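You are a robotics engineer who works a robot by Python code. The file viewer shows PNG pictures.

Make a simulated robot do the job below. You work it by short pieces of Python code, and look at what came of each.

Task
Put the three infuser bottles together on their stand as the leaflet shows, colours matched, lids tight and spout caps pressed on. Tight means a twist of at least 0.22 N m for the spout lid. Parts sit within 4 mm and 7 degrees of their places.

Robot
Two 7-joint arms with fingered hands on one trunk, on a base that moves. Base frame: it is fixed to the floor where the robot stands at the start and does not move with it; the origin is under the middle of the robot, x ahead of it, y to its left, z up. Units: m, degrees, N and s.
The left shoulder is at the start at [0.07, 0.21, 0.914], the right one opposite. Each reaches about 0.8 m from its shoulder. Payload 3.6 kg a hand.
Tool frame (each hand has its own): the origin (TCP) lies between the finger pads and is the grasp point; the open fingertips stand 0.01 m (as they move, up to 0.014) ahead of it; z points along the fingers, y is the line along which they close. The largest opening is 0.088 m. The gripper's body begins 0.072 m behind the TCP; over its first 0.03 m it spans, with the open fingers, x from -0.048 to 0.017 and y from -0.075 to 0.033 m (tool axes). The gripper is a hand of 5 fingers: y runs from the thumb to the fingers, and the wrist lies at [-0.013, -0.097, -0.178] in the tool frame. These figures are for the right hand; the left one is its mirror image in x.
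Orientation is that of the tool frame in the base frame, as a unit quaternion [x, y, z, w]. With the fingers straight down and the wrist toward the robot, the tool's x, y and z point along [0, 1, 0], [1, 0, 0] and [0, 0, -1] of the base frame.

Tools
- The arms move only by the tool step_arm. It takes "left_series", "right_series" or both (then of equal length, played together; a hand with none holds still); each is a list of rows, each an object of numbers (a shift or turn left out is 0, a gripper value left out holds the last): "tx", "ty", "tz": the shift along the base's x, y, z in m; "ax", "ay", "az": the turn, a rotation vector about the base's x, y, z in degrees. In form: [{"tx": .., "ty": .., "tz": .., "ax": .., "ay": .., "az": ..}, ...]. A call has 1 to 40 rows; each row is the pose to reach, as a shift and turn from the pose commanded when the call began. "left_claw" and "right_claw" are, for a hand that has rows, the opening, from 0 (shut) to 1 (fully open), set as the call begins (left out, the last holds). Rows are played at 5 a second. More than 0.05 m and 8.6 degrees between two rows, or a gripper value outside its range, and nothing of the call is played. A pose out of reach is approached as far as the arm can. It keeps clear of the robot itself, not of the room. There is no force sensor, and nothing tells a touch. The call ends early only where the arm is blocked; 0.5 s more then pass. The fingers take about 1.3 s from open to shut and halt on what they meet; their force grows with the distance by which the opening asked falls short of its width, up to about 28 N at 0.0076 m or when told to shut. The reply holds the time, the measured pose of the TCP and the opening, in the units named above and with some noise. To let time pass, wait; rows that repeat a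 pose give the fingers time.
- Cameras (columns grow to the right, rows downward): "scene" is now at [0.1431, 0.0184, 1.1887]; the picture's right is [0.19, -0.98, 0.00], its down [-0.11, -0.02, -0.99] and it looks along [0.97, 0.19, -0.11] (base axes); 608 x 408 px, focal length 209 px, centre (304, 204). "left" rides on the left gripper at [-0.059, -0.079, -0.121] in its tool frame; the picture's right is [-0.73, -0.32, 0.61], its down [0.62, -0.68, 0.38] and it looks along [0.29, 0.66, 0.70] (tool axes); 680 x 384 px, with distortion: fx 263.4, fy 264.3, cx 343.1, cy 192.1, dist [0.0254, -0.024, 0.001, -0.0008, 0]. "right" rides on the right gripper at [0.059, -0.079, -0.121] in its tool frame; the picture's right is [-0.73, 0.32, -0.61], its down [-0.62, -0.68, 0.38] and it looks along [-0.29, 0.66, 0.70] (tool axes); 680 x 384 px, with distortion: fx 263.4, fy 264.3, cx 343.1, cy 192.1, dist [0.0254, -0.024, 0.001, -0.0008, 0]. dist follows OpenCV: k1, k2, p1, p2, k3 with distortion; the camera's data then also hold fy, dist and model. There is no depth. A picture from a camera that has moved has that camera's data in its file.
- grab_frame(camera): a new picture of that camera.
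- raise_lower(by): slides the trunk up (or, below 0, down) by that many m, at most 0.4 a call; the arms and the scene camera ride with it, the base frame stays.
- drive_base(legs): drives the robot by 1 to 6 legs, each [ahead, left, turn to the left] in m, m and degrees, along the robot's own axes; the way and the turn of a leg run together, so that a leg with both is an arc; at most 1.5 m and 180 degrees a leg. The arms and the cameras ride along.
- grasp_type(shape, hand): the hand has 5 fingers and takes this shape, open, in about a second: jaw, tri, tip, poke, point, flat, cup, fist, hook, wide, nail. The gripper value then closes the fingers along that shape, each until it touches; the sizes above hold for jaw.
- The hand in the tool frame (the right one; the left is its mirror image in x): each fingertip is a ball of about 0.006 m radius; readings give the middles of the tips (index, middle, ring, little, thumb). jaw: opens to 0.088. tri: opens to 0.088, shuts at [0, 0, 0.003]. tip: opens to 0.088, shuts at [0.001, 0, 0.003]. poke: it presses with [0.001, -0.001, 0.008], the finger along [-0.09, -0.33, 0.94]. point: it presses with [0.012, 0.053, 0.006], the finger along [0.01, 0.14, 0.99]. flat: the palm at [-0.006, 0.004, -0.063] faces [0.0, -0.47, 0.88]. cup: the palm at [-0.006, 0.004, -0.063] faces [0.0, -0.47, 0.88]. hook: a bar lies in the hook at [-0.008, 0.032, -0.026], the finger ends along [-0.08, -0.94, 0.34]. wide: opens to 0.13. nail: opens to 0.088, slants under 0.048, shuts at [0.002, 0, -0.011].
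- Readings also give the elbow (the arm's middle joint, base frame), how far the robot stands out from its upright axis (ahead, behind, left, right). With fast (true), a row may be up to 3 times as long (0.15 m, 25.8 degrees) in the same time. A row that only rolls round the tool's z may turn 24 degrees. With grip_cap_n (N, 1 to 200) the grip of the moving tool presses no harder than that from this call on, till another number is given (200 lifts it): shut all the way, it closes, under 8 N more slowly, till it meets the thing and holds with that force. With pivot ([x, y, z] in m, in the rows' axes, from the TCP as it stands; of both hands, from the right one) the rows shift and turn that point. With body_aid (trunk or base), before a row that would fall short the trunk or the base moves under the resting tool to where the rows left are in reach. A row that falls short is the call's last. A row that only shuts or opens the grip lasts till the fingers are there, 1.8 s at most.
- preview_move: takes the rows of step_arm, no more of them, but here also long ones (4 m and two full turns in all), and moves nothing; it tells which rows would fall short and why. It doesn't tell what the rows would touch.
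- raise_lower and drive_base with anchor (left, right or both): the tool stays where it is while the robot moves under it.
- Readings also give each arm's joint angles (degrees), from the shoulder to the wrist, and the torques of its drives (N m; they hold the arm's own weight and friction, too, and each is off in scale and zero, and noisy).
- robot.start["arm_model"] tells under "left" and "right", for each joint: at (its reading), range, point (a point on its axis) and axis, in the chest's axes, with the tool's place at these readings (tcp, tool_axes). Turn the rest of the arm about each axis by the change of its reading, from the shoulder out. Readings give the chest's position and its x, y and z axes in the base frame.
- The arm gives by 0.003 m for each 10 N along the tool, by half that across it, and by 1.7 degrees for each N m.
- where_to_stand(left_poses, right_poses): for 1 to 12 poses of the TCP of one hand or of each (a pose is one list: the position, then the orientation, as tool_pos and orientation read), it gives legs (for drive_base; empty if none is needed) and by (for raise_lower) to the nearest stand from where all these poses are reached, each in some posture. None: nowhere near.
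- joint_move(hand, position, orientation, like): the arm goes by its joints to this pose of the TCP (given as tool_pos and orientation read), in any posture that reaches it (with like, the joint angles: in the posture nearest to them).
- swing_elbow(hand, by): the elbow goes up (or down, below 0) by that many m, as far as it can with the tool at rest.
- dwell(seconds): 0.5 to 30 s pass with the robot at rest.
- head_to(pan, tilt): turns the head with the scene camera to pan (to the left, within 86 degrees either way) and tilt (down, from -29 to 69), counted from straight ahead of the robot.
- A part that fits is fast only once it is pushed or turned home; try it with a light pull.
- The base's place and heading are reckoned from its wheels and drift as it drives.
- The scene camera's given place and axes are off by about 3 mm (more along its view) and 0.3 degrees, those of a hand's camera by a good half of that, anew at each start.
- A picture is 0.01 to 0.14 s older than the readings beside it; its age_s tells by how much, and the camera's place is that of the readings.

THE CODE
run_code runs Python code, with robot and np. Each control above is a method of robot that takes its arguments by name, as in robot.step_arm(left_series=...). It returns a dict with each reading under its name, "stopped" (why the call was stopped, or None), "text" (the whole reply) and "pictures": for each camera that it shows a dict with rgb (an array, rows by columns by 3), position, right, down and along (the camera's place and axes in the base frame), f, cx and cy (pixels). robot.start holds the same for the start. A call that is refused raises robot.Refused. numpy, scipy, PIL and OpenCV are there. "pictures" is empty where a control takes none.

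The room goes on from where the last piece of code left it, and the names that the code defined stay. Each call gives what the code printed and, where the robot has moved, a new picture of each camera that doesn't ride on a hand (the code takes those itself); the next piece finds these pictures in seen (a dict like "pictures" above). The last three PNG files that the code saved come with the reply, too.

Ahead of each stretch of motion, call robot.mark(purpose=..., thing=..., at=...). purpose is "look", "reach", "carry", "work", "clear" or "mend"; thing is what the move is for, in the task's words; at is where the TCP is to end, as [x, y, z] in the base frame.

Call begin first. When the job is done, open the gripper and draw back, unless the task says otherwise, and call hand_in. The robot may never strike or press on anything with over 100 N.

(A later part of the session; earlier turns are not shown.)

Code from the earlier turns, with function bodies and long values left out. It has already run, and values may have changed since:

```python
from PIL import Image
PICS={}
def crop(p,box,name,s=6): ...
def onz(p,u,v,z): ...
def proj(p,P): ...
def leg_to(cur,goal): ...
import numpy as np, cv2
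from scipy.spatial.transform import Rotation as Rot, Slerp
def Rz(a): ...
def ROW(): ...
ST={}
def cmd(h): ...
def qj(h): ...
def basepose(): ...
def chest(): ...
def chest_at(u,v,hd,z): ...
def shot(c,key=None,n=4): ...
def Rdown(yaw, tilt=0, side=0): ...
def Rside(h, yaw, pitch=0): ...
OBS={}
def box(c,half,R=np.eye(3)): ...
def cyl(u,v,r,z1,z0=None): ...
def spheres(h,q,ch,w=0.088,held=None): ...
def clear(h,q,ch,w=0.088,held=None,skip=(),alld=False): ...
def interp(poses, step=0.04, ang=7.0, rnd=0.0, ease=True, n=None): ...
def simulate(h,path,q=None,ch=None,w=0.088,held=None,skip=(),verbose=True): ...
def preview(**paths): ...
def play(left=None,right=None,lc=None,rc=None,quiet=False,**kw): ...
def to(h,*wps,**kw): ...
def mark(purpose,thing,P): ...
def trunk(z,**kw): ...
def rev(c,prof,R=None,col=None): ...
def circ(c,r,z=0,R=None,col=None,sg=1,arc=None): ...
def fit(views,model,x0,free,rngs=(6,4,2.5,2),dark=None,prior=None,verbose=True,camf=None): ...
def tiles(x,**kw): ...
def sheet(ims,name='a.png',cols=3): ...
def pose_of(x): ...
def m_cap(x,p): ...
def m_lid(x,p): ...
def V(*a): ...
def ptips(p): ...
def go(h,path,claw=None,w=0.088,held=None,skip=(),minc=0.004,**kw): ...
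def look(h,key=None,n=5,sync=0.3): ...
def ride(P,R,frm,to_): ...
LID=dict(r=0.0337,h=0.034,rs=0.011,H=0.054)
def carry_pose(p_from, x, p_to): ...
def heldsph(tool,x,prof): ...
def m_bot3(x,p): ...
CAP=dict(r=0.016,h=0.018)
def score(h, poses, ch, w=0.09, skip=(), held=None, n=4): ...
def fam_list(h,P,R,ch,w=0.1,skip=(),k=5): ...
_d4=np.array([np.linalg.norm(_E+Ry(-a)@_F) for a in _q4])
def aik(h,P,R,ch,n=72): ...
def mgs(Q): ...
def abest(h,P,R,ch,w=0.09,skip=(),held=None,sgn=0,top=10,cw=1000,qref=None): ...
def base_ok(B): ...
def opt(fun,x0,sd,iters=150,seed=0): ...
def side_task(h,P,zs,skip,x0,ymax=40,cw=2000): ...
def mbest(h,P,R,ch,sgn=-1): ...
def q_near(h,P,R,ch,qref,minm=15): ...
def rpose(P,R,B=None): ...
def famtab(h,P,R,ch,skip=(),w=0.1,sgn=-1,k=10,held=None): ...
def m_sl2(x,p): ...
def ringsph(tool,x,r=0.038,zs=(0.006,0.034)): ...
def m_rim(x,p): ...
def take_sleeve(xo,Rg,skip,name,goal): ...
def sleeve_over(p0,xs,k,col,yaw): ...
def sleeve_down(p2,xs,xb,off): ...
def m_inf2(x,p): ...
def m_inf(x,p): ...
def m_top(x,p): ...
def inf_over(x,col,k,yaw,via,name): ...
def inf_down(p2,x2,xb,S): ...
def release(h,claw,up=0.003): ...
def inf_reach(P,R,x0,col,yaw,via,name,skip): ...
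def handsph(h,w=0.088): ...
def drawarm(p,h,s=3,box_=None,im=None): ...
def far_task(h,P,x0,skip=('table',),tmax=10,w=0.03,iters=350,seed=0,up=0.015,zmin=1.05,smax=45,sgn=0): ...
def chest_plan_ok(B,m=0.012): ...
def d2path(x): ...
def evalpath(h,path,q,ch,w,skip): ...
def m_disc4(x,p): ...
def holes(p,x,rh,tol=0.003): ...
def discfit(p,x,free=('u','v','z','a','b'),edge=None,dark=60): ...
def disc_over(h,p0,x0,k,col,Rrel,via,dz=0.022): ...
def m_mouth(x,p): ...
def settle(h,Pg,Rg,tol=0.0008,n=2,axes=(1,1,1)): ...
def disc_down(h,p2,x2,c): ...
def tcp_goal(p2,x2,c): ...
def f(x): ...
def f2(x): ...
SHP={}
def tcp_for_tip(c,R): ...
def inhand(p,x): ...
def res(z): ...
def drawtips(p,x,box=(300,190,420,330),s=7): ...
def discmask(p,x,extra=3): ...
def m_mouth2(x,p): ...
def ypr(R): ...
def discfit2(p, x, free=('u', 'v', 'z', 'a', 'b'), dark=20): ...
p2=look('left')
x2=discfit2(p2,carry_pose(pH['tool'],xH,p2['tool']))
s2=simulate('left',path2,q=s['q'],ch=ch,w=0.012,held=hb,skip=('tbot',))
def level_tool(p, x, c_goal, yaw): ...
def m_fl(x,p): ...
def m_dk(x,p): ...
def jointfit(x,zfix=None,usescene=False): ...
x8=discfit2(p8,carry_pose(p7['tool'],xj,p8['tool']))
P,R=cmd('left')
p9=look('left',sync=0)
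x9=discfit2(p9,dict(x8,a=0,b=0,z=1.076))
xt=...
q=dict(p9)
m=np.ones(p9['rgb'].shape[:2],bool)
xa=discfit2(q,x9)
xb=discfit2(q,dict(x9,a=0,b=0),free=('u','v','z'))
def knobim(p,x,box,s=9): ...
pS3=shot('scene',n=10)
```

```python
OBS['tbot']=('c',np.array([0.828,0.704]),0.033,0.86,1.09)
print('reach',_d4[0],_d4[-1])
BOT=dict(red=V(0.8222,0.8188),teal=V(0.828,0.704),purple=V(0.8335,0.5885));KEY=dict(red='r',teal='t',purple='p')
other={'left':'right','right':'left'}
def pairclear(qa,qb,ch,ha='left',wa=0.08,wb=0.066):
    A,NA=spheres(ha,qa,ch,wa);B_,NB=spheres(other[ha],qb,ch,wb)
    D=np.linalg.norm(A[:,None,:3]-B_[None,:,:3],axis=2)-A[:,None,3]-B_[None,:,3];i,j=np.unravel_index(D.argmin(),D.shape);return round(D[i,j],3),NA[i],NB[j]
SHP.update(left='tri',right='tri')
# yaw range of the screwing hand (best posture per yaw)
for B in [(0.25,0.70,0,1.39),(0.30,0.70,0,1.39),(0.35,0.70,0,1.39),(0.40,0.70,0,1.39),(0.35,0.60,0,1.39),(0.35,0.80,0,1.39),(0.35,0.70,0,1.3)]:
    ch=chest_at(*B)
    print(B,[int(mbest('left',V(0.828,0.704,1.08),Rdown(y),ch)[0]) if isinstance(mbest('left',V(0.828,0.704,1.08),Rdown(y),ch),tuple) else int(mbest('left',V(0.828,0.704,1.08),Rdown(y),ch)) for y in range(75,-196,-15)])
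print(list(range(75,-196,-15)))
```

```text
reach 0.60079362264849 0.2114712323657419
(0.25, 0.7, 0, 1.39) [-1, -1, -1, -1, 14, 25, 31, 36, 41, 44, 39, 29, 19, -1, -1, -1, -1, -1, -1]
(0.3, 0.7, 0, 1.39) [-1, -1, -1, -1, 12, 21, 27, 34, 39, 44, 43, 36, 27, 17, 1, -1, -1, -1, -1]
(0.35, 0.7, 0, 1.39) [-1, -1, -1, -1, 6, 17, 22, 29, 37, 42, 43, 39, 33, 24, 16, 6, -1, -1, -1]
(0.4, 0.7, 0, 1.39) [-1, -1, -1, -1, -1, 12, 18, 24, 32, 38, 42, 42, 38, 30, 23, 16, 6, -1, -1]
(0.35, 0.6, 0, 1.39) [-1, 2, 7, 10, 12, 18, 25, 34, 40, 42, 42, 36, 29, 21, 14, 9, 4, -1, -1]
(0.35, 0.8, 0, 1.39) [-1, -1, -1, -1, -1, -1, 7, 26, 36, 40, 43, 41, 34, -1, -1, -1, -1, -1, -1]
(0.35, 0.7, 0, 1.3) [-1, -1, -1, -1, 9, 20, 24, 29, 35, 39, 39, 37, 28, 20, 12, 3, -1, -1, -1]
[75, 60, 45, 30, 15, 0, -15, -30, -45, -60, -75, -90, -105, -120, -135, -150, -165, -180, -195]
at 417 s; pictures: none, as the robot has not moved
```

```python
def holdpose(h,col,yaw,pitch,z=1.012):
    R=Rside(h,yaw,pitch);return tcp_for_tip((*BOT[col],z),R),R
for col in ('purple','red'):
  for B in [(0.30,BOT[col][1]-0.1,0,1.35),(0.30,BOT[col][1],0,1.35),(0.35,BOT[col][1]-0.1,0,1.35),(0.35,BOT[col][1],0,1.35),(0.35,BOT[col][1]+0.1,0,1.35)]:
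    ch=chest_at(*B);print(col,np.round(B,2))
    for pitch in (0,15,30,45):
        row=[]
        for yw in range(0,121,15):
            P,R=holdpose('right',col,yw,pitch)
            row.append(int(abest('right',P,R,ch,w=0.08,skip=(KEY[col]+'bot',KEY[col]+'sl'),top=5,cw=2000)[0]))
        print('  ',pitch,row)
```

```text
purple [0.3  0.49 0.   1.35]
   0 [-99, -99, -16, 16, 35, 35, 35, 35, 14]
   15 [-99, -99, -2, 22, 23, 35, 35, 35, 32]
   30 [-99, -99, -44, 13, 29, 35, 35, 35, 35]
   45 [-99, -99, 5, 6, 12, 28, 35, 35, 35]
purple [0.3  0.59 0.   1.35]
   0 [-99, -6, 24, 35, 35, 35, 35, 35, 15]
   15 [-99, -2, 19, 29, 35, 35, 35, 35, 31]
   30 [-99, -68, 11, 14, 35, 35, 35, 35, 35]
   45 [-99, 1, 4, 10, 21, 35, 35, 35, 35]
purple [0.35 0.49 0.   1.35]
   0 [-99, -99, -24, 14, 35, 35, 35, 35, 33]
   15 [-99, -99, -18, 19, 23, 34, 35, 35, 35]
   30 [-99, -99, -92, 10, 26, 35, 35, 35, 35]
   45 [-99, -99, -99, 5, 5, 22, 35, 35, 35]
purple [0.35 0.59 0.   1.35]
   0 [-99, -16, 10, 28, 35, 35, 35, 35, 27]
   15 [-99, -38, 8, 32, 35, 35, 35, 35, 35]
   30 [-99, -82, 4, 12, 35, 35, 35, 35, 35]
   45 [-99, 0, -58, 5, 17, 29, 35, 35, 35]
purple [0.35 0.69 0.   1.35]
   0 [-70, 9, 23, 35, 35, 35, 35, 33, 15]
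   15 [-74, 8, 27, 28, 35, 35, 35, 35, 29]
   30 [-94, 1, 20, 33, 35, 35, 35, 35, 32]
   45 [-99, -82, 5, 9, 24, 35, 35, 35, 35]
red [0.3  0.72 0.   1.35]
   0 [-99, -99, -16, 15, -10, -30, -44, -84, -99]
   15 [-99, -99, -12, 14, -8, -30, -54, -84, -99]
   30 [-99, -99, -42, 10, -8, -28, -52, -86, -99]
   45 [-99, -99, 5, 6, -4, -22, -38, -74, -76]
red [0.3  0.82 0.   1.35]
   0 [-99, -4, 20, 16, -8, -30, -44, -84, -99]
   15 [-99, -26, 15, 16, -8, -30, -52, -84, -99]
   30 [-99, -98, 10, 18, -8, -28, -52, -86, -99]
   45 [-99, 1, 2, 8, -2, -20, -38, -74, -76]
red [0.35 0.72 0.   1.35]
   0 [-99, -99, -24, 13, -10, -30, -44, -84, -99]
   15 [-99, -99, -32, 14, -8, -30, -54, -84, -99]
   30 [-99, -99, -99, 10, -8, -28, -52, -86, -99]
   45 [-99, -99, -99, 4, -4, -20, -38, -74, -76]
red [0.35 0.82 0.   1.35]
   0 [-99, -34, 9, 16, -10, -30, -44, -84, -99]
   15 [-99, -56, 8, 16, -8, -30, -52, -84, -99]
   30 [-99, -99, 0, 18, -8, -28, -50, -86, -99]
   45 [-99, 0, 0, 6, -4, -20, -38, -74, -78]
red [0.35 0.92 0.   1.35]
   0 [-90, 1, 23, 18, -8, -30, -42, -84, -99]
   15 [-94, 4, 26, 16, -6, -30, -52, -84, -99]
   30 [-90, -4, 16, 18, -8, -28, -50, -86, -99]
   45 [-99, -78, 4, 5, -4, -20, -36, -74, -78]
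at 417 s; pictures: none, as the robot has not moved
```

```python
def screw_eval(hs,col,B,y0,D,hy,hp,verbose=False):
    ch=chest_at(*B);hh=other[hs];P,R=holdpose(hh,col,hy,hp)
    if not base_ok(B):return (-200,)
    b=abest(hh,P,R,ch,w=0.08,skip=(KEY[col]+'bot',KEY[col]+'sl'),top=3,cw=2000)
    if b[1] is None:return (-99,)
    ms=[]
    for y in np.linspace(y0,y0-D,3):
        Q=aik(hs,V(*BOT[col],1.08),Rdown(y),ch,n=36);Q=Q[Q[:,5]<0] if len(Q) else Q
        if len(Q)==0:return (-50,)
        m=mgs(Q);ms.append(m.max());q=Q[m.argmax()]
        if verbose:print(y,q.round(),round(m.max()),pairclear(q,np.array(b[3]),ch,hs),clear(hs,q,ch,0.08,skip=(KEY[col]+'bot',)))
    return (round(min(b[0],min(ms)),1),b,np.round(ms))
SOL={}
for hs,col,x0 in (('left','red',(0.31,0.80,0,1.36,0,35,15)),('left','purple',(0.33,0.62,0,1.36,0,60,15)),('right','teal',(0.33,0.70,0,1.36,135,-35,15))):
    f=lambda x:screw_eval(hs,col,(x[0],min(x[1],0.80),x[2],min(x[3],1.385)),x[4],135,x[5],x[6])
    x,r=opt(f,x0,(0.02,0.02,4,0.02,4,3,5),iters=120);x[1]=min(x[1],0.8);x[3]=min(x[3],1.385);SOL[col]=x;print(col,x.round(3),r)
    screw_eval(hs,col,tuple(x[:4]),x[4],135,x[5],x[6],True)
Bn=tuple(basepose())
for z in (1.1,1.15,1.2,1.25):
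    print(z,[int(abest('left',V(0.957,1.495,0.875),Rdown(y),chest_at(*Bn,z),w=0.088,skip=('rlid',),sgn=-1,top=4)[0]) for y in range(-15,91,15)])
```

```text
red [ 0.3    0.8   -0.597  1.385 12.473 34.684 28.144] (np.float64(17.0), (np.float64(18.3), 18, (0.013, 'tbot', 'fing'), [11, 6, -52, 93, -49, -63, 144]), array([17., 40., 17.]))
12.473199954189228 [ 103.   10. -129.  101.   56.  -64.  120.] 17 (np.float64(0.02), 'tip', 'thumb') (0.074, 'tbot', 'thumb')
-55.026800045810774 [ 79.  34. -98.  98.  68. -41.  17.] 40 (np.float64(0.031), 'cam', 'cam') (0.035, 'tbot', 'fing')
-122.52680004581077 [  89.   16. -116.   63.  142.  -64.  -95.] 17 (np.float64(0.018), 'tip', 'palm') (0.033, 'tbot', 'fing')
purple [ 0.357  0.596  3.152  1.339 10.463 62.137 35.405] (np.float64(18.1), (np.float64(20.6), 21, (0.063, 'tbot', 'tip'), [31, 41, -73, 120, -17, -60, 140]), array([18., 40., 18.]))
10.463141930343825 [ 114.    1. -129.  108.   65.  -63.  124.] 18 (np.float64(0.018), 'tip', 'thumb') (0.042, 'tbot', 'curl')
-57.036858069656176 [  91.   28. -105.  106.   69.  -41.   28.] 40 (np.float64(0.021), 'tip', 'fing') (0.037, 'tbot', 'thumb')
-124.53685806965618 [  93.   14. -111.   74.  138.  -63.  -85.] 18 (np.float64(0.005), 'tip', 'palm') (0.042, 'tbot', 'thumb')
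teal [  0.336   0.68   -2.796   1.375 123.962 -34.107  23.512] (np.float64(17.6), (np.float64(20.0), 21, (0.01, 'CHEST', 'elbow'), [0, 15, -46, 106, 125, 60, -33]), array([18., 41., 18.]))
123.96198122390865 [  88.    9. -110.   65.  136.  -63.  -88.] 18 (np.float64(0.024), 'tip', 'palm') (0.031, 'rbot', 'fing')
56.46198122390865 [  85.   24. -105.   99.   66.  -40.   27.] 41 (np.float64(0.04), 'tip', 'fing') (0.037, 'rbot', 'fing')
-11.038018776091349 [ 107.   -2. -129.  100.   62.  -63.  124.] 18 (np.float64(0.026), 'tip', 'thumb') (0.04, 'pbot', 'curl')
1.1 [-99, -99, -99, -2, 2, 12, 23, 35]
1.15 [-99, -99, -99, -2, 3, 13, 23, 32]
1.2 [-99, -99, -99, -99, 2, 12, 22, 24]
1.25 [-99, -99, -99, -99, -99, 9, 14, 2]
at 417 s; pictures: none, as the robot has not moved
```

```python
SHP.clear()
for z in (1.17,1.2):
  for y in (65,75,85,95):print(z,y,abest('left',V(0.957,1.495,0.875),Rdown(y),chest_at(*Bn,z),w=0.088,skip=('rlid',),sgn=-1,top=6))
P,R=cmd('left');z0=chest()[0][2];ZT=1.19;dz=z0-ZT
Ph=V(0.945,1.44,0.96+dz)
pathA=to('left',(P+[0.01,0.03,0.035],Rz(10)@R),(V(0.93,0.98,1.19),Rdown(-55)),(V(0.96,1.25,1.18),Rdown(15)),(Ph,Rdown(72)),rnd=1.5,step=0.045,ang=8)
sA=simulate('left',pathA,w=0.088,skip=('tbot',))
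print([q.round().tolist() for q in sA['qs'][::3]])
print(min(clear('left',sA['q'],chest_at(*Bn,z),0.088) for z in np.linspace(z0,ZT,8)))
sB=simulate('left',interp([(Ph-[0,0,dz],Rdown(72)),(V(0.957,1.495,0.915),Rdown(80)),(V(0.957,1.495,0.875),Rdown(80))]),q=sA['q'],ch=chest_at(*Bn,ZT),skip=('rlid',))
preview(left=pathA);
```

```text
1.17 65 (np.float64(16.0), 29, (0.016, 'chalk', 'thumb'), [70, 63, 118, 45, -70, -45, -36])
1.17 75 (np.float64(23.0), 33, (0.023, 'chalk', 'thumb'), [62, 59, 112, 45, -68, -46, -18])
1.17 85 (np.float64(31.0), 32, (0.031, 'chalk', 'thumb'), [67, 60, 113, 44, -83, -43, -1])
1.17 95 (np.float64(27.5), 28, (0.036, 'chalk', 'curl'), [-27, 98, -50, 40, 124, -36, 68])
1.2 65 (np.float64(16.0), 28, (0.016, 'chalk', 'thumb'), [48, 60, 117, 40, -52, -48, -29])
1.2 75 (np.float64(23.0), 29, (0.023, 'chalk', 'thumb'), [42, 57, 109, 41, -51, -50, -10])
1.2 85 (np.float64(26.7), 27, (0.029, 'chalk', 'thumb'), [-39, 70, 41, 39, 49, -53, 55])
1.2 95 (np.float64(21.6), 22, (0.034, 'chalk', 'curl'), [40, 57, 101, 34, -64, -53, 26])
left n 27 ikerr 0.0134 jmargin (10, 4, 1) clear [(0.048, 'rbot', 'tip', 1), (0.055, 'pbot', 'tip', 0), (0.086, 'CHEST', 'cam', 0), (0.112, 'board', 'tip', 8)] q [43.0, 118.0, -90.0, 75.0, 85.0, -35.0, 69.0]
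[[67.0, 63.0, -87.0, 140.0, 90.0, -52.0, -33.0], [68.0, 88.0, -83.0, 144.0, 101.0, -48.0, -35.0], [68.0, 112.0, -83.0, 144.0, 108.0, -42.0, -37.0], [69.0, 127.0, -85.0, 139.0, 110.0, -39.0, -33.0], [67.0, 135.0, -88.0, 131.0, 109.0, -34.0, -25.0], [62.0, 137.0, -89.0, 122.0, 104.0, -27.0, -8.0], [52.0, 135.0, -89.0, 112.0, 95.0, -20.0, 18.0], [44.0, 131.0, -89.0, 101.0, 82.0, -20.0, 49.0], [43.0, 123.0, -90.0, 86.0, 81.0, -29.0, 66.0]]
(0.045, 'rlid', 'tip')
left n 4 ikerr 0.0000 jmargin (33, 2, 0) clear [(0.025, 'chalk', 'thumb', 3), (0.046, 'table', 'tip', 3), (0.085, 'box2', 'curl', 3), (0.097, 'traybox', 'tip', 0)] q [49.0, 96.0, -109.0, 42.0, 109.0, -30.0, 56.0]
preview: left hand would fall short: row 3, 4, 5, 6, 7, 8, 9, 10, 11, 12, 13, 14, 24 (row 3: joint 4 at its end (1 is at the shoulder); short by 0.029 m and 7.0 degrees; another posture of the arm reaches the last pose; with body_aid the robot looks for a place from which the rows are in reach)
left fingertips at the last pose, as now bent (base frame): [[1.707, 0.371, 1.156], [1.7, 0.384, 1.157], [1.671, 0.384, 1.206], [1.665, 0.393, 1.212], [1.668, 0.359, 1.157]]
at 417 s; pictures: scene
```

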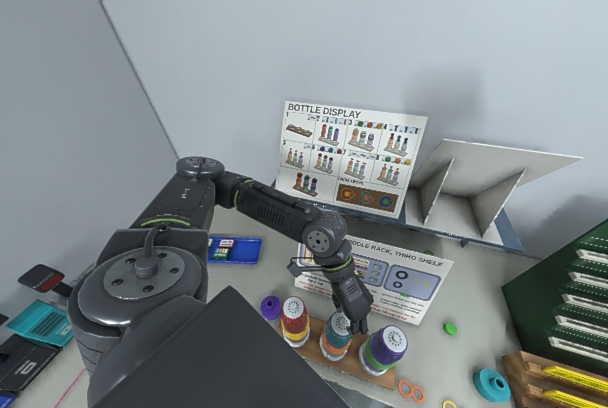

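```python
Ph=V(0.95,1.445,0.965+dz)
pathA=to('left',(P+[0.03,0.02,0.022],Rz(2)@R),(V(0.94,0.84,1.15),Rdown(-108)),(V(1.0,1.02,1.16),Rdown(-55)),(V(1.0,1.25,1.165),Rdown(15)),(Ph,Rdown(78)),rnd=1.2,step=0.045,ang=8)
sA=simulate('left',pathA,w=0.088,skip=('tbot',))
print([q.round().tolist() for q in sA['qs'][::3]])
print(min(clear('left',sA['q'],chest_at(*Bn,z),0.088) for z in np.linspace(z0,ZT,8)))
preview(left=pathA);
```

```text
left n 29 ikerr 0.0000 jmargin (18, 4, 0) clear [(0.052, 'pbot', 'tip', 0), (0.055, 'rbot', 'tip', 0), (0.057, 'board', 'tip', 8), (0.103, 'rib2b', 'tip', 5)] q [27.0, 117.0, -83.0, 73.0, 93.0, -33.0, 74.0]
[[68.0, 62.0, -86.0, 136.0, 95.0, -54.0, -40.0], [69.0, 84.0, -82.0, 132.0, 109.0, -56.0, -54.0], [68.0, 100.0, -83.0, 128.0, 115.0, -51.0, -55.0], [67.0, 111.0, -85.0, 123.0, 117.0, -44.0, -49.0], [66.0, 119.0, -86.0, 119.0, 115.0, -36.0, -38.0], [60.0, 125.0, -87.0, 115.0, 111.0, -27.0, -20.0], [47.0, 127.0, -85.0, 109.0, 103.0, -18.0, 6.0], [29.0, 128.0, -82.0, 102.0, 88.0, -10.0, 45.0], [28.0, 125.0, -83.0, 92.0, 82.0, -19.0, 68.0], [27.0, 119.0, -83.0, 76.0, 91.0, -31.0, 74.0]]
(0.05, 'rlid', 'tip')
preview: left hand would fall short: row 26 (row 26: joint 5, 6 at its end (1 is at the shoulder); short by 0.02 m and 262.0 degrees; another posture of the arm reaches the last pose; with body_aid the robot looks for a place from which the rows are in reach)
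left fingertips at the last pose, as now bent (base frame): [[1.714, 0.373, 1.161], [1.705, 0.385, 1.162], [1.677, 0.383, 1.211], [1.67, 0.39, 1.217], [1.676, 0.357, 1.162]]
at 417 s; pictures: scene
```

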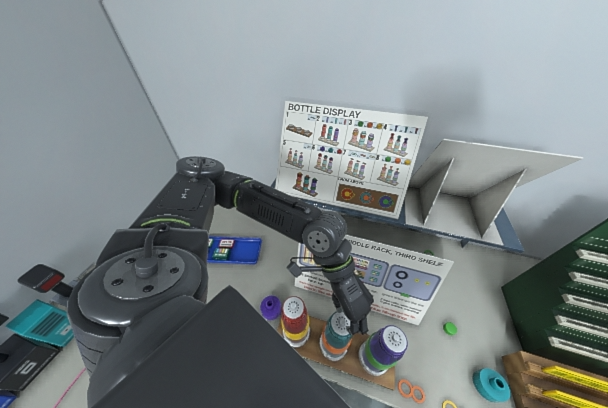

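```python
Ph=V(0.95,1.43,1.215)
pathA=to('left',(P+[0.03,0.02,0.022],Rz(2)@R),(V(0.94,0.84,1.16),Rdown(-108)),(V(1.0,1.02,1.20),Rdown(-55)),(V(1.01,1.25,1.23),Rdown(12)),(Ph,Rdown(72)),rnd=1.2,step=0.045,ang=8)
sA=simulate('left',pathA,w=0.088,skip=('tbot',))
print([q.round().tolist() for q in sA['qs'][::3]])
print(min(clear('left',sA['q'],chest_at(*Bn,z),0.088) for z in np.linspace(z0,ZT,8)))
preview(left=pathA);
```

```text
left n 28 ikerr 0.0000 jmargin (16, 2, 22) clear [(0.052, 'pbot', 'tip', 0), (0.055, 'rbot', 'tip', 0), (0.078, 'board', 'tip', 7), (0.105, 'CHEST', 'cam', 0)] q [35.0, 124.0, -81.0, 79.0, 92.0, -38.0, 65.0]
[[68.0, 62.0, -86.0, 136.0, 95.0, -54.0, -40.0], [70.0, 84.0, -82.0, 132.0, 110.0, -57.0, -53.0], [70.0, 101.0, -81.0, 128.0, 116.0, -54.0, -53.0], [71.0, 113.0, -81.0, 124.0, 118.0, -50.0, -46.0], [69.0, 122.0, -80.0, 119.0, 116.0, -45.0, -34.0], [65.0, 128.0, -80.0, 114.0, 111.0, -39.0, -18.0], [57.0, 130.0, -78.0, 106.0, 105.0, -34.0, 3.0], [47.0, 131.0, -79.0, 100.0, 96.0, -30.0, 29.0], [39.0, 129.0, -80.0, 91.0, 90.0, -31.0, 53.0], [35.0, 124.0, -81.0, 79.0, 92.0, -38.0, 65.0]]
(0.1, 'rlid', 'tip')
preview: left hand would fall short: row 25 (row 25: joint 5, 6 at its end (1 is at the shoulder); short by 0.021 m and 267.0 degrees; another posture of the arm reaches the last pose; with body_aid the robot looks for a place from which the rows are in reach)
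left fingertips at the last pose, as now bent (base frame): [[1.704, 0.36, 1.212], [1.696, 0.373, 1.213], [1.668, 0.374, 1.261], [1.662, 0.382, 1.267], [1.664, 0.348, 1.212]]
at 417 s; pictures: scene
```

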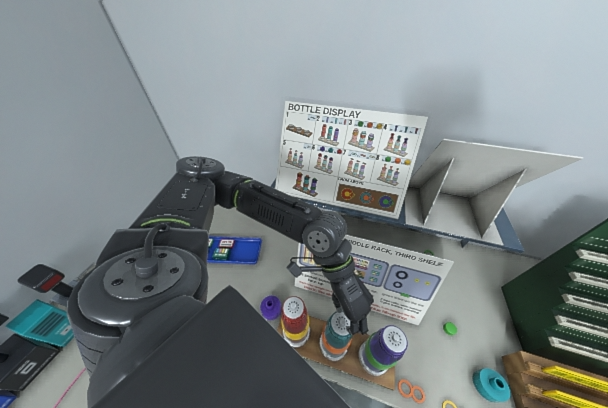

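```python
def torows(h,path):
    P0,R0=cmd(h);rows=[];M=ROW().T;prev=np.zeros(3)
    for P,R in path:
        d=M@(P-P0);a=M@np.degrees(Rot.from_matrix(R@R0.T).as_rotvec());n=np.linalg.norm(a)
        if n>90:
            b=a*(n-360)/n
            if np.linalg.norm(b-prev)<np.linalg.norm(a-prev):a=b
        prev=a
        rows.append(dict(tx=float(d[0]),ty=float(d[1]),tz=float(d[2]),ax=float(a[0]),ay=float(a[1]),az=float(a[2])))
    return rows
Ph=V(0.95,1.44,1.18)
pathA=to('left',(P+[0.03,0.02,0.022],Rz(2)@R),(V(0.94,0.84,1.16),Rdown(-108)),(V(1.0,1.02,1.185),Rdown(-55)),(V(1.01,1.25,1.20),Rdown(12)),(Ph,Rdown(76)),rnd=1.2,step=0.045,ang=7.8)
sA=simulate('left',pathA,w=0.088,skip=('tbot',))
print([q.round().tolist() for q in sA['qs'][::3]])
print(min(clear('left',sA['q'],chest_at(*Bn,z),0.088) for z in np.linspace(z0,ZT,8)))
preview(left=pathA);
```

```text
left n 29 ikerr 0.0000 jmargin (18, 4, 0) clear [(0.052, 'pbot', 'tip', 0), (0.055, 'rbot', 'tip', 0), (0.07, 'board', 'tip', 8), (0.105, 'CHEST', 'cam', 0)] q [32.0, 120.0, -83.0, 75.0, 91.0, -35.0, 71.0]
[[68.0, 62.0, -86.0, 136.0, 95.0, -54.0, -40.0], [70.0, 84.0, -82.0, 132.0, 110.0, -57.0, -53.0], [70.0, 101.0, -81.0, 128.0, 116.0, -53.0, -54.0], [70.0, 112.0, -82.0, 124.0, 117.0, -48.0, -47.0], [68.0, 120.0, -83.0, 119.0, 116.0, -42.0, -36.0], [64.0, 126.0, -83.0, 114.0, 111.0, -35.0, -20.0], [55.0, 128.0, -82.0, 107.0, 105.0, -28.0, 1.0], [43.0, 129.0, -81.0, 101.0, 95.0, -23.0, 30.0], [35.0, 127.0, -82.0, 92.0, 87.0, -24.0, 57.0], [32.0, 121.0, -83.0, 78.0, 90.0, -33.0, 70.0]]
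(0.065, 'rlid', 'tip')
preview: every row is in reach
left fingertips at the last pose, as now bent (base frame): [[1.71, 0.369, 1.177], [1.702, 0.381, 1.178], [1.674, 0.38, 1.226], [1.667, 0.388, 1.232], [1.672, 0.354, 1.177]]
at 417 s; pictures: scene
```

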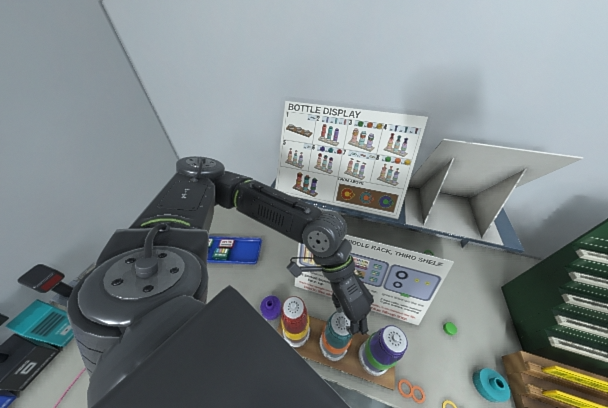

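```python
mark('reach','red spout lid',V(0.957,1.495,0.875))
go('left',pathA,claw=1.0,w=0.088,skip=('tbot',))
pS=shot('scene','strainers_done',n=8)
assert min(clear('left',qj('left'),chest_at(*Bn,z),0.088) for z in np.linspace(z0,ZT,8))[0]>0.03
trunk(ZT)
p=look('left');print(ST['left_fingertips'])
xl=fit([p],m_lid,dict(LID,u=0.957,v=1.495,z=0.85,col='red'),['u','v'],rngs=(12,6,3,2),dark=50)
sheet(tiles(xl,size=450));Image.fromarray(p['rgb']).resize((1360,768),Image.BICUBIC).save('b.png');crop(pS,(270,285,410,365),'c.png',9)
```

```text
left n 29 ikerr 0.0000 jmargin (18, 4, 0) clear [(0.052, 'pbot', 'tip', 0), (0.055, 'rbot', 'tip', 0), (0.07, 'board', 'tip', 8), (0.105, 'CHEST', 'cam', 0)] q [32.0, 120.0, -83.0, 75.0, 91.0, -35.0, 71.0]
left at [0.949  1.4399 1.1805] err mm [-1.  -0.1  0.5] deg [ 0.3  0.1 -0.2] w 0.08 q [29.0, 120.0, -83.0, 76.0, 92.0, -33.0, 72.0]
chest z 1.1927
[[-0.008, 0.05, 0.0028], [0.0067, 0.0502, 0.0034], [0.0209, -0.0058, -0.0462], [0.031, -0.0071, -0.0519], [0.0, -0.0502, 0.0016]]
{'u': 0.9597, 'v': 1.5028} sd [0.0001, 0.0001] n [230] med px 0.31
at 430 s; pictures: scene, a.png, b.png, c.png
```

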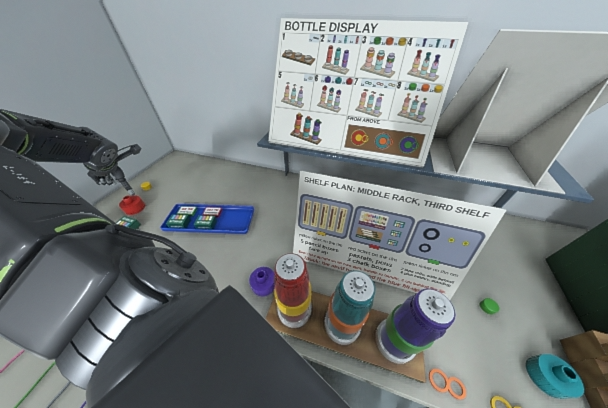

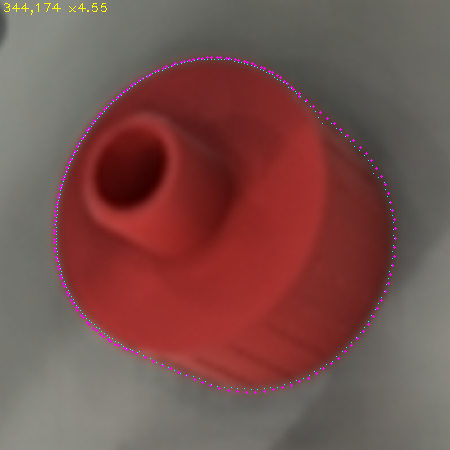

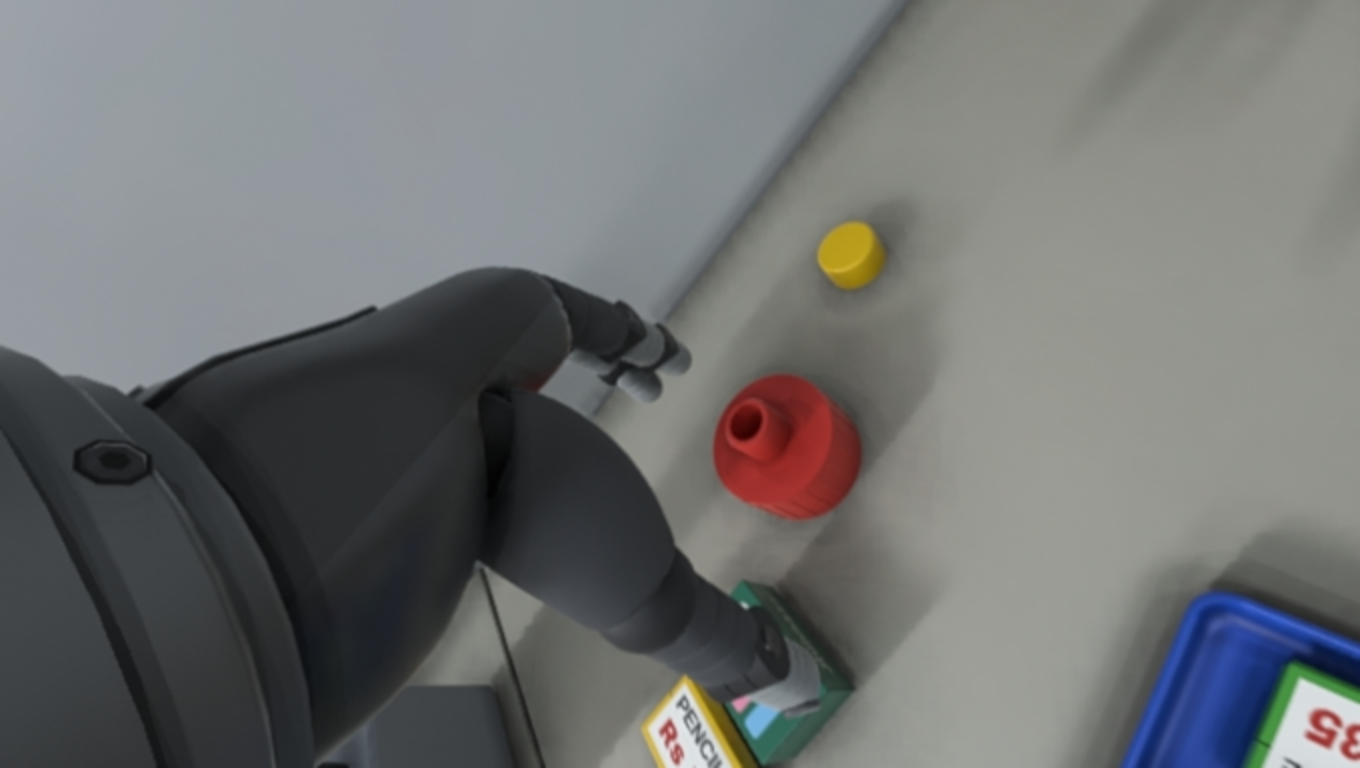

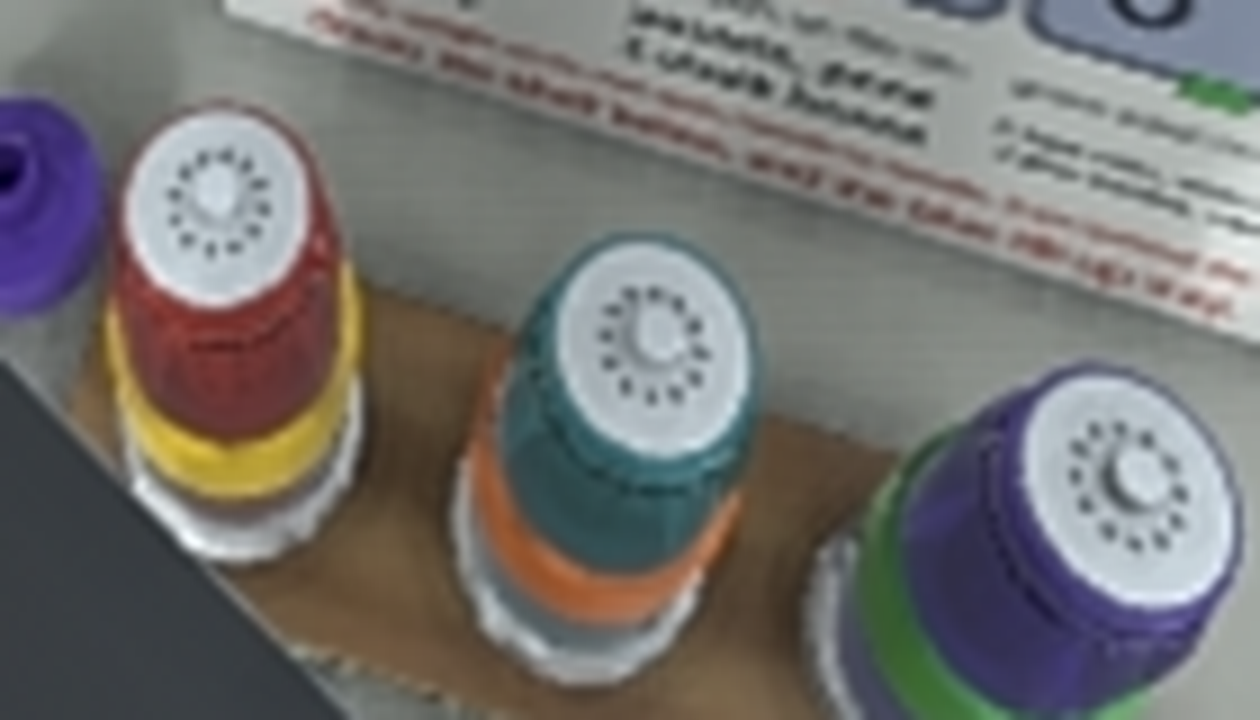

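```python
PICS['farleft']=p
def m_lid2(x,p):
    c,R=pose_of(x)
    return [rev(c,[(x['r'],0),(x['r'],x['h']),(x['rs'],x['h']+1e-4),(x['rs'],x['H'])],R,x['col']),circ(c,x['ri'],x['H'],R,None,-1,None),circ(c,x['r'],x['h'],R,None,1,60)]
xl2=fit([p],m_lid2,dict(xl,ri=0.008),['u','v','r','h','H','ri'],rngs=(4,3,2,1.5),dark=50)
xc=fit([p],m_cap,dict(CAP,u=1.057,v=1.54,z=0.85,col='yellow'),['u','v'],rngs=(12,6,3,2))
xc2=fit([p],m_cap,xc,['u','v','r','h'],rngs=(2,1.5))
for uv,z in (((745,581),0.875),((853,688),0.85),((853,688),0.87),((765,765),0.875),((688,677),0.865)):print(uv,z,onz(p,uv[0]/2,uv[1]/2,z).round(3))
sheet(tiles(xl2,size=500)+tiles(xc2,size=500))
```

```text
{'u': 0.9598, 'v': 1.5026, 'r': 0.0331, 'h': 0.0347, 'H': 0.0551, 'ri': 0.0087} sd [0.0001, 0.0002, 0.0001, 0.0003, 0.0003, 0.0001] n [302] med px 0.08
{'u': 1.0649, 'v': 1.5582} sd [0.0001, 0.0002] n [68] med px 0.11
{'u': 1.065, 'v': 1.5584, 'r': 0.0162, 'h': 0.0176} sd [0.0002, 0.0003, 0.0002, 0.0005] n [68] med px 0.07
(745, 581) 0.875 [0.902 1.467 0.875]
(853, 688) 0.85 [0.904 1.411 0.85 ]
(853, 688) 0.87 [0.91  1.407 0.87 ]
(765, 765) 0.875 [0.863 1.409 0.875]
(688, 677) 0.865 [0.846 1.462 0.865]
at 430 s; pictures: a.png
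```

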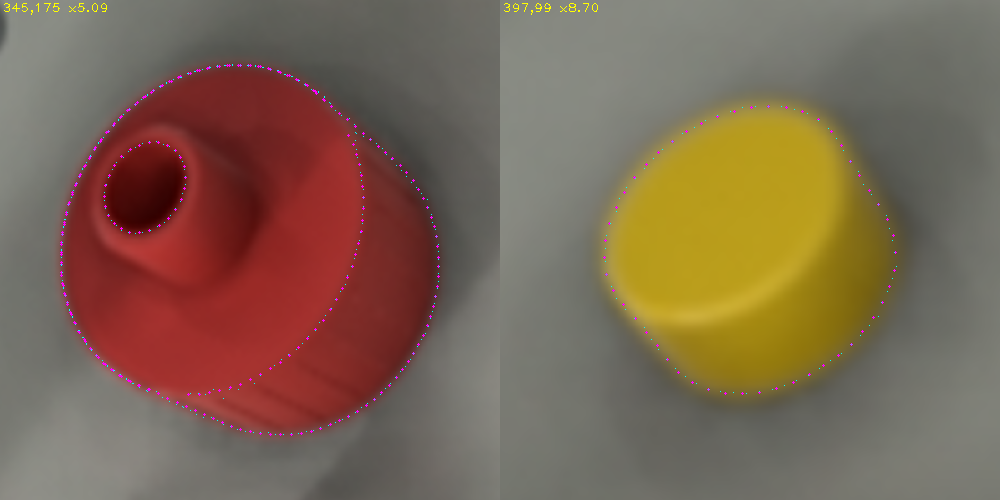

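```python
LID=dict(r=0.0331,h=0.0347,rs=0.011,H=0.055,ri=0.0087)
OBS['ycap']=cyl(1.065,1.5584,0.0165,0.868,0.85);OBS['rlid']=cyl(0.9598,1.5026,0.034,0.905,0.85);OBS['chalk']=box((0.882,1.437,0.863),(0.024,0.032,0.013))
Rg=Rdown(80);Pg=V(0.9598,1.5026,0.8747);mark('reach','red spout lid',Pg)
path=to('left',(Pg+[0,-0.002,0.045],Rg),(Pg,Rg),rnd=0.6,step=0.028)
go('left',path,w=0.088,skip=('rlid',))
p0=look('left',sync=0)
def handmask(p,thr=70):
    im=p['rgb'].astype(int);mx=im.max(2);sat=mx-im.min(2);m=((mx<thr)&(sat<22)).astype(np.uint8)
    m=cv2.morphologyEx(m,cv2.MORPH_OPEN,np.ones((5,5),np.uint8))
    for t in ptips(p)[[0,1,4]]:
        cv2.circle(m,tuple(proj(p,t)[0].round().astype(int).tolist()),13,1,-1)
    return cv2.dilate(m,np.ones((5,5),np.uint8))==0
def lidfit(p,x,free=('u','v'),rngs=(5,3,2,1.5),**kw):
    q=dict(p);q['mask']=handmask(p);return fit([q],m_lid2,dict({k:v for k,v in x.items() if k[0]!='_'},a=x.get('a',0),b=x.get('b',0)),list(free),rngs=rngs,**kw)
x0=lidfit(p0,dict(LID,u=0.9598,v=1.5026,z=0.85,col='red'));print(p0['tool'][0]-Pg,inhand(p0,x0))
sheet(tiles(x0,size=600))
```

```text
left n 6 ikerr 0.0000 jmargin (30, 2, 0) clear [(0.039, 'chalk', 'tip', 5), (0.045, 'table', 'tip', 5), (0.069, 'ycap', 'tip', 5), (0.09, 'box2', 'curl', 5)] q [38.0, 93.0, -104.0, 37.0, 119.0, -29.0, 50.0]
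left at [0.9592 1.5025 0.8711] err mm [-0.6 -0.1 -3.6] deg [-0.   0.1 -0. ] w 0.08 q [38.0, 94.0, -104.0, 38.0, 118.0, -28.0, 51.0]
{'u': 0.9599, 'v': 1.5036} sd [0.0, 0.0001] n [190] med px 0.22
[-0.00057207 -0.00093045 -0.00273802] (array([-0.3,  2. , 22. ]), array([ 0.002, -0.002, -1.   ]))
at 433 s; pictures: scene, a.png
```

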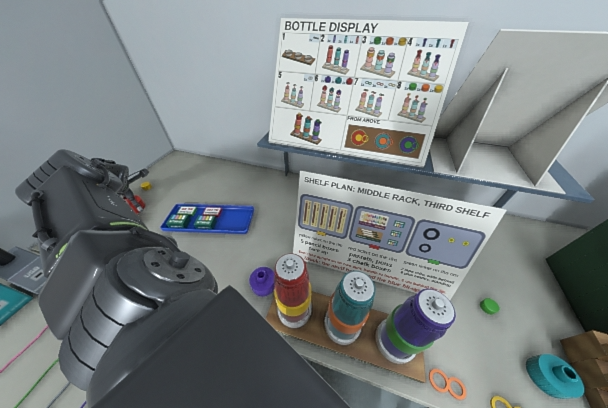

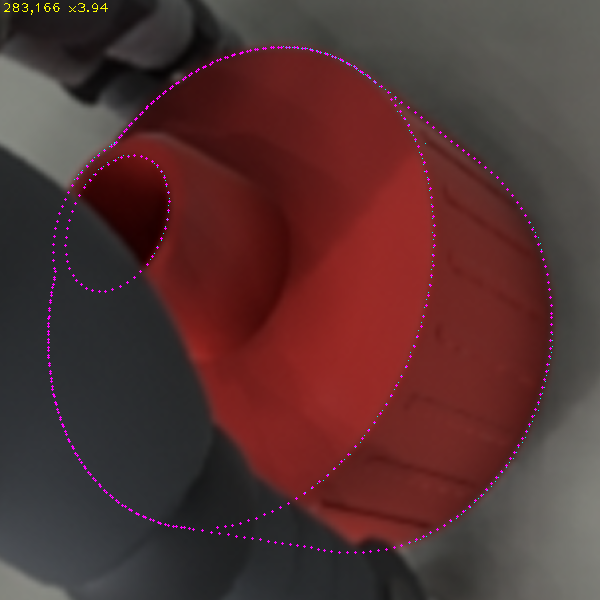

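```python
P,R=cmd('left');play(left=[(P,R)],lc=0,grip_cap_n=20)
mark('carry','red spout lid',V(*BOT['red'],1.08))
play(left=[(P+[0,-0.002*i,d],R) for i,d in enumerate((0.006,0.018,0.035))])
p1=look('left');x1=lidfit(p1,carry_pose(p0['tool'],x0,p1['tool']),('u','v','z','a','b'),rngs=(8,5,3,2,1.5));print(inhand(p1,x1),ST['left_fingertips'])
sheet(tiles(x1,size=600))
```

```text
left at [0.9593 1.5021 0.8709] err mm [-0.5 -0.5 -3.8] deg [-0.1  0.1 -0.2] w 0.0558 q [38.0, 94.0, -104.0, 38.0, 118.0, -28.0, 51.0]
left at [0.9604 1.4967 0.9075] err mm [ 0.6 -1.9 -2.2] deg [-0.1  0.1 -0.2] w 0.0526 q [38.0, 100.0, -96.0, 46.0, 106.0, -32.0, 57.0]
{'u': 0.9602, 'v': 1.4981, 'z': 0.8854, 'a': 0.2601, 'b': -0.0132} sd [0.0001, 0.0001, 0.0002, 0.1948, 0.1989] n [220] med px 0.12
(array([-0.3,  1.1, 21.7]), array([ 0.002, -0.006, -1.   ])) [[-0.0078, 0.0356, 0.0027], [0.0079, 0.0366, 0.0028], [0.0218, -0.0043, -0.0544], [0.0302, -0.0041, -0.059], [0.0002, -0.0343, 0.003]]
at 438 s; pictures: scene, a.png
```

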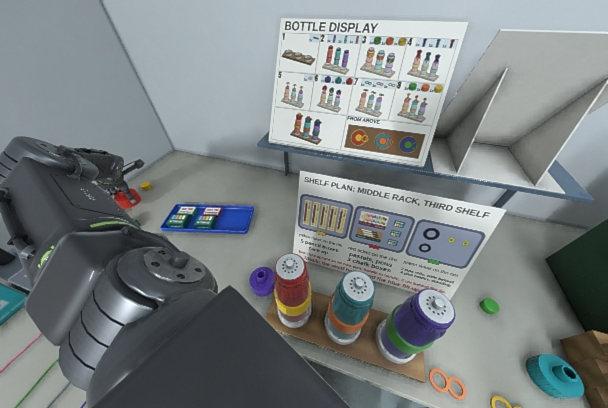

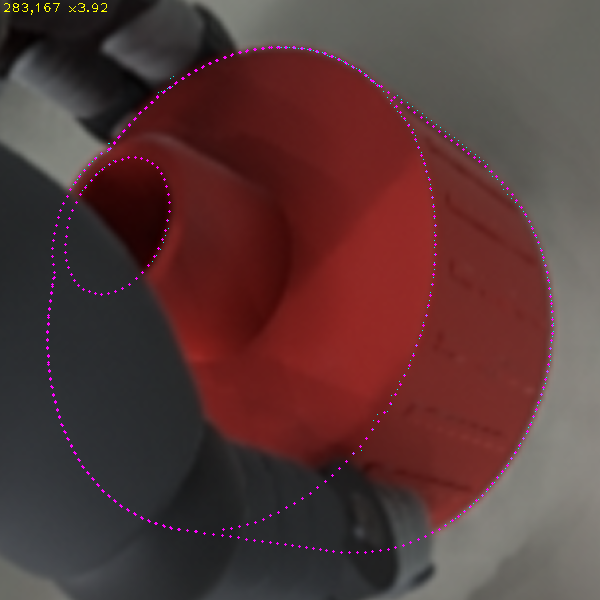

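```python
pH,xH=p1,x1;hb=heldsph(pH['tool'],xH,[(0.017,0.038)]);OBS.pop('rlid',None)
P,R=cmd('left');Pm=V(0.985,1.07,0.99)
path=to('left',(P+[0.005,-0.06,0.04],Rz(-8)@R),(Pm,Rdown(-5)),rnd=1.0,step=0.045,ang=7.5)
s=simulate('left',path,w=0.066,held=hb);print([q.round().tolist() for q in s['qs'][::3]]);preview(left=path)
WR=(0.30,0.795,0.0)
print(min(clear('left',s['q'],chest_at(*Bn,z),0.066,hb) for z in np.linspace(1.19,1.385,8)))
for t in np.linspace(0,1,6):
    Bt=np.array(Bn)*(1-t)+np.array(WR)*t;print(Bt.round(2),base_ok((*Bt,1.385)),clear('left',s['q'],chest_at(*Bt,1.385),0.066,hb),clear('right',qj('right'),chest_at(*Bt,1.385),0.03))
import dis;print(leg_to(basepose(),WR))
```

```text
left n 13 ikerr 0.0000 jmargin (13, 2, 11) clear [(0.033, 'chalk', 'held', 0), (0.039, 'traybox', 'held', 4), (0.053, 'tray', 'held', 3), (0.06, 'table', 'held', 0)] q [28.0, 134.0, -67.0, 134.0, 53.0, -15.0, 65.0]
[[36.0, 106.0, -91.0, 56.0, 98.0, -32.0, 63.0], [30.0, 123.0, -84.0, 91.0, 75.0, -24.0, 78.0], [34.0, 131.0, -82.0, 112.0, 58.0, -21.0, 79.0], [33.0, 134.0, -76.0, 126.0, 53.0, -18.0, 72.0], [28.0, 134.0, -67.0, 134.0, 53.0, -15.0, 65.0]]
preview: every row is in reach
left fingertips at the last pose, as now bent (base frame): [[1.476, 0.042, 0.987], [1.489, 0.051, 0.987], [1.471, 0.092, 1.044], [1.479, 0.097, 1.049], [1.436, 0.1, 0.987]]
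(0.08, 'tray', 'held')
[  0.54   0.72 -20.36] True (0.133, 'shelf', 'tip') (0.19, 'CHEST', 'upper')
[  0.49   0.74 -16.28] True (0.156, 'CHEST', 'upper') (0.19, 'CHEST', 'upper')
[  0.44   0.75 -12.21] True (0.156, 'CHEST', 'upper') (0.19, 'CHEST', 'upper')
[ 0.4   0.77 -8.14] True (0.156, 'CHEST', 'upper') (0.19, 'CHEST', 'upper')
[ 0.35  0.78 -4.07] True (0.156, 'CHEST', 'upper') (0.19, 'CHEST', 'upper')
[0.3 0.8 0. ] True (0.145, 'till', 'held') (0.19, 'CHEST', 'upper')
[-0.25119934185520676, 0.027455610943359566, 20.356209179909012]
at 438 s; pictures: scene
```

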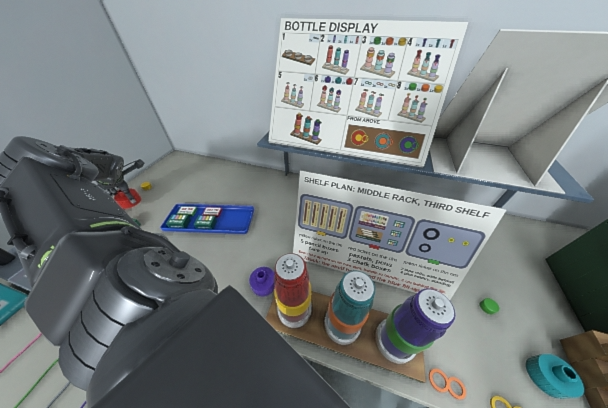

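```python
Pm=V(1.02,1.06,1.0)
path=to('left',(P+[0.008,-0.06,0.042],Rz(-8)@R),(Pm,Rdown(-10)),rnd=1.0,step=0.045,ang=7.5)
s=simulate('left',path,w=0.066,held=hb)
c1=min(clear('left',s['q'],chest_at(*Bn,z),0.066,hb) for z in np.linspace(1.19,1.385,8));print(c1)
Pm2,Rm2=ride(Pm+[0,0,1.385-chest()[0][2]],Rdown(-10),chest_at(*Bn,1.385),chest_at(*WR,1.385));print(Pm2,ypr(Rm2))
s2=simulate('left',interp([(Pm2,Rm2),(V(0.80,0.95,1.16),Rdown(5)),(V(*BOT['red'],1.135),Rdown(10)),(V(*BOT['red'],1.08),Rdown(10))],rnd=1),q=s['q'],ch=chest_at(*WR,1.385),w=0.066,held=hb,skip=('rbot',))
assert c1[0]>0.03 and s2['err']<1e-3
go('left',path,w=0.066,held=hb,grip_cap_n=13)
trunk(1.385)
p2=look('left');x2=lidfit(p2,carry_pose(pH['tool'],xH,p2['tool']),('u','v','z','a','b'));print(inhand(p2,x2),ST['left_fingertips'],ST['left_width'])
```

```text
left n 14 ikerr 0.0000 jmargin (14, 2, 13) clear [(0.033, 'chalk', 'held', 0), (0.042, 'traybox', 'held', 4), (0.056, 'tray', 'held', 3), (0.06, 'table', 'held', 0)] q [18.0, 133.0, -56.0, 128.0, 69.0, -10.0, 52.0]
(0.068, 'shelf', 'fing')
Traceback (most recent call last):
  File "code176", line 5, in <module>
    Pm2,Rm2=ride(Pm+[0,0,1.385-chest()[0][2]],Rdown(-10),chest_at(*Bn,1.385),chest_at(*WR,1.385));print(Pm2,ypr(Rm2))
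            ~~~~^^^^^^^^^^^^^^^^^^^^^^^^^^^^^^^^^^^^^^^^^^^^^^^^^^^^^^^^^^^^^^^^^^^^^^^^^^^^^^^^^
  File "code36", line 22, in ride
    a,b=chest_at(*frm),chest_at(*to_);M=b[1]@a[1].T;return M@(P-a[0])+b[0],M@R
        ~~~~~~~~^^^^^^
TypeError: chest_at() missing 2 required positional arguments: 'hd' and 'z'
at 438 s; pictures: none, as the robot has not moved
```

```python
z0=chest()[0][2]
for Pm,yw in ((V(1.02,1.06,1.05),-10),(V(1.02,1.06,1.05),15),(V(1.03,1.0,1.05),5),(V(1.0,1.1,1.06),20),(V(1.03,1.0,1.0),15)):
    path=to('left',(P+[0.008,-0.06,0.05],Rz(-8)@R),(Pm,Rdown(yw)),rnd=1.0,step=0.045,ang=7.5)
    s=simulate('left',path,w=0.066,held=hb)
    c1=min(clear('left',s['q'],chest_at(*Bn,z),0.066,hb) for z in np.linspace(1.19,1.385,8))
    Pm2,Rm2=ride(Pm+[0,0,1.385-z0],Rdown(yw),(*Bn,1.385),(*WR,1.385));print(c1,Pm2.round(3),ypr(Rm2))
    s2=simulate('left',interp([(Pm2,Rm2),(V(0.80,0.95,1.17),Rdown(8)),(V(*BOT['red'],1.135),Rdown(10)),(V(*BOT['red'],1.08),Rdown(10))],rnd=1),q=s['q'],ch=chest_at(*WR,1.385),w=0.066,held=hb,skip=('rbot',))
    print('   q6',max(q[5] for q in s['qs']+s2['qs']).round())
```

```text
left n 14 ikerr 0.0000 jmargin (10, 2, 10) clear [(0.035, 'chalk', 'held', 0), (0.06, 'traybox', 'held', 3), (0.062, 'table', 'held', 0), (0.07, 'tray', 'held', 3)] q [34.0, 133.0, -56.0, 128.0, 96.0, -25.0, 24.0]
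(0.068, 'shelf', 'fing') [0.632 1.277 1.242] [10.4 -0.   0. ]
left n 16 ikerr 0.1000 jmargin (0, 1, 11) clear [(0.111, 'rsl', 'held', 15), (0.113, 'tbot', 'held', 14), (0.118, 'CHEST', 'upper', 10), (0.152, 'HEAD', 'upper', 10)] q [-66.0, 147.0, 45.0, 119.0, 46.0, -46.0, 116.0]
   q6 -19.0
left n 12 ikerr 0.0000 jmargin (12, 2, 8) clear [(0.034, 'chalk', 'held', 0), (0.059, 'traybox', 'held', 3), (0.061, 'table', 'held', 0), (0.07, 'tray', 'held', 3)] q [30.0, 132.0, -49.0, 134.0, 69.0, -40.0, 74.0]
(0.069, 'shelf', 'fing') [0.632 1.277 1.242] [35.4 -0.   0. ]
left n 16 ikerr 0.1000 jmargin (0, 1, 11) clear [(0.111, 'rsl', 'held', 15), (0.113, 'tbot', 'held', 14), (0.118, 'CHEST', 'upper', 10), (0.152, 'HEAD', 'upper', 10)] q [-66.0, 147.0, 45.0, 119.0, 46.0, -46.0, 116.0]
   q6 -30.0
left n 13 ikerr 0.0000 jmargin (14, 2, 8) clear [(0.035, 'chalk', 'held', 0), (0.056, 'traybox', 'held', 3), (0.062, 'shelf', 'fing', 12), (0.062, 'table', 'held', 0)] q [25.0, 127.0, -39.0, 136.0, 69.0, -42.0, 73.0]
(0.059, 'shelf', 'fing') [0.662 1.224 1.242] [25.4 -0.   0. ]
left n 14 ikerr 0.1000 jmargin (0, 1, 9) clear [(0.111, 'rsl', 'held', 13), (0.113, 'tbot', 'held', 12), (0.118, 'CHEST', 'upper', 9), (0.153, 'HEAD', 'upper', 8)] q [-66.0, 147.0, 45.0, 119.0, 46.0, -46.0, 116.0]
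   q6 -30.0
left n 11 ikerr 0.0000 jmargin (8, 2, 8) clear [(0.034, 'chalk', 'held', 0), (0.061, 'table', 'held', 0), (0.063, 'traybox', 'held', 3), (0.075, 'tray', 'held', 3)] q [35.0, 138.0, -56.0, 133.0, 74.0, -37.0, 70.0]
(0.103, 'rbot', 'upper') [0.599 1.307 1.252] [40.4 -0.   0. ]
left n 17 ikerr 0.0029 jmargin (0, 6, 5) clear [(0.044, 'tbot', 'held', 15), (0.057, 'rsl', 'held', 16), (0.085, 'tsl', 'held', 16), (0.093, 'CHEST', 'upper', 16)] q [97.0, 15.0, -122.0, 102.0, 51.0, -68.0, 114.0]
   q6 -30.0
left n 13 ikerr 0.0000 jmargin (16, 4, 12) clear [(0.034, 'chalk', 'held', 0), (0.048, 'traybox', 'held', 3), (0.06, 'tray', 'held', 3), (0.061, 'table', 'held', 0)] q [26.0, 115.0, -43.0, 138.0, 53.0, -56.0, 89.0]
(0.059, 'board', 'cam') [0.662 1.224 1.192] [35.4 -0.   0. ]
left n 14 ikerr 0.0002 jmargin (0, 6, 2) clear [(0.044, 'tbot', 'held', 12), (0.057, 'rsl', 'held', 13), (0.085, 'tsl', 'held', 13), (0.095, 'CHEST', 'upper', 13)] q [96.0, 16.0, -121.0, 102.0, 50.0, -69.0, 113.0]
   q6 -30.0
at 438 s; pictures: none, as the robot has not moved
```

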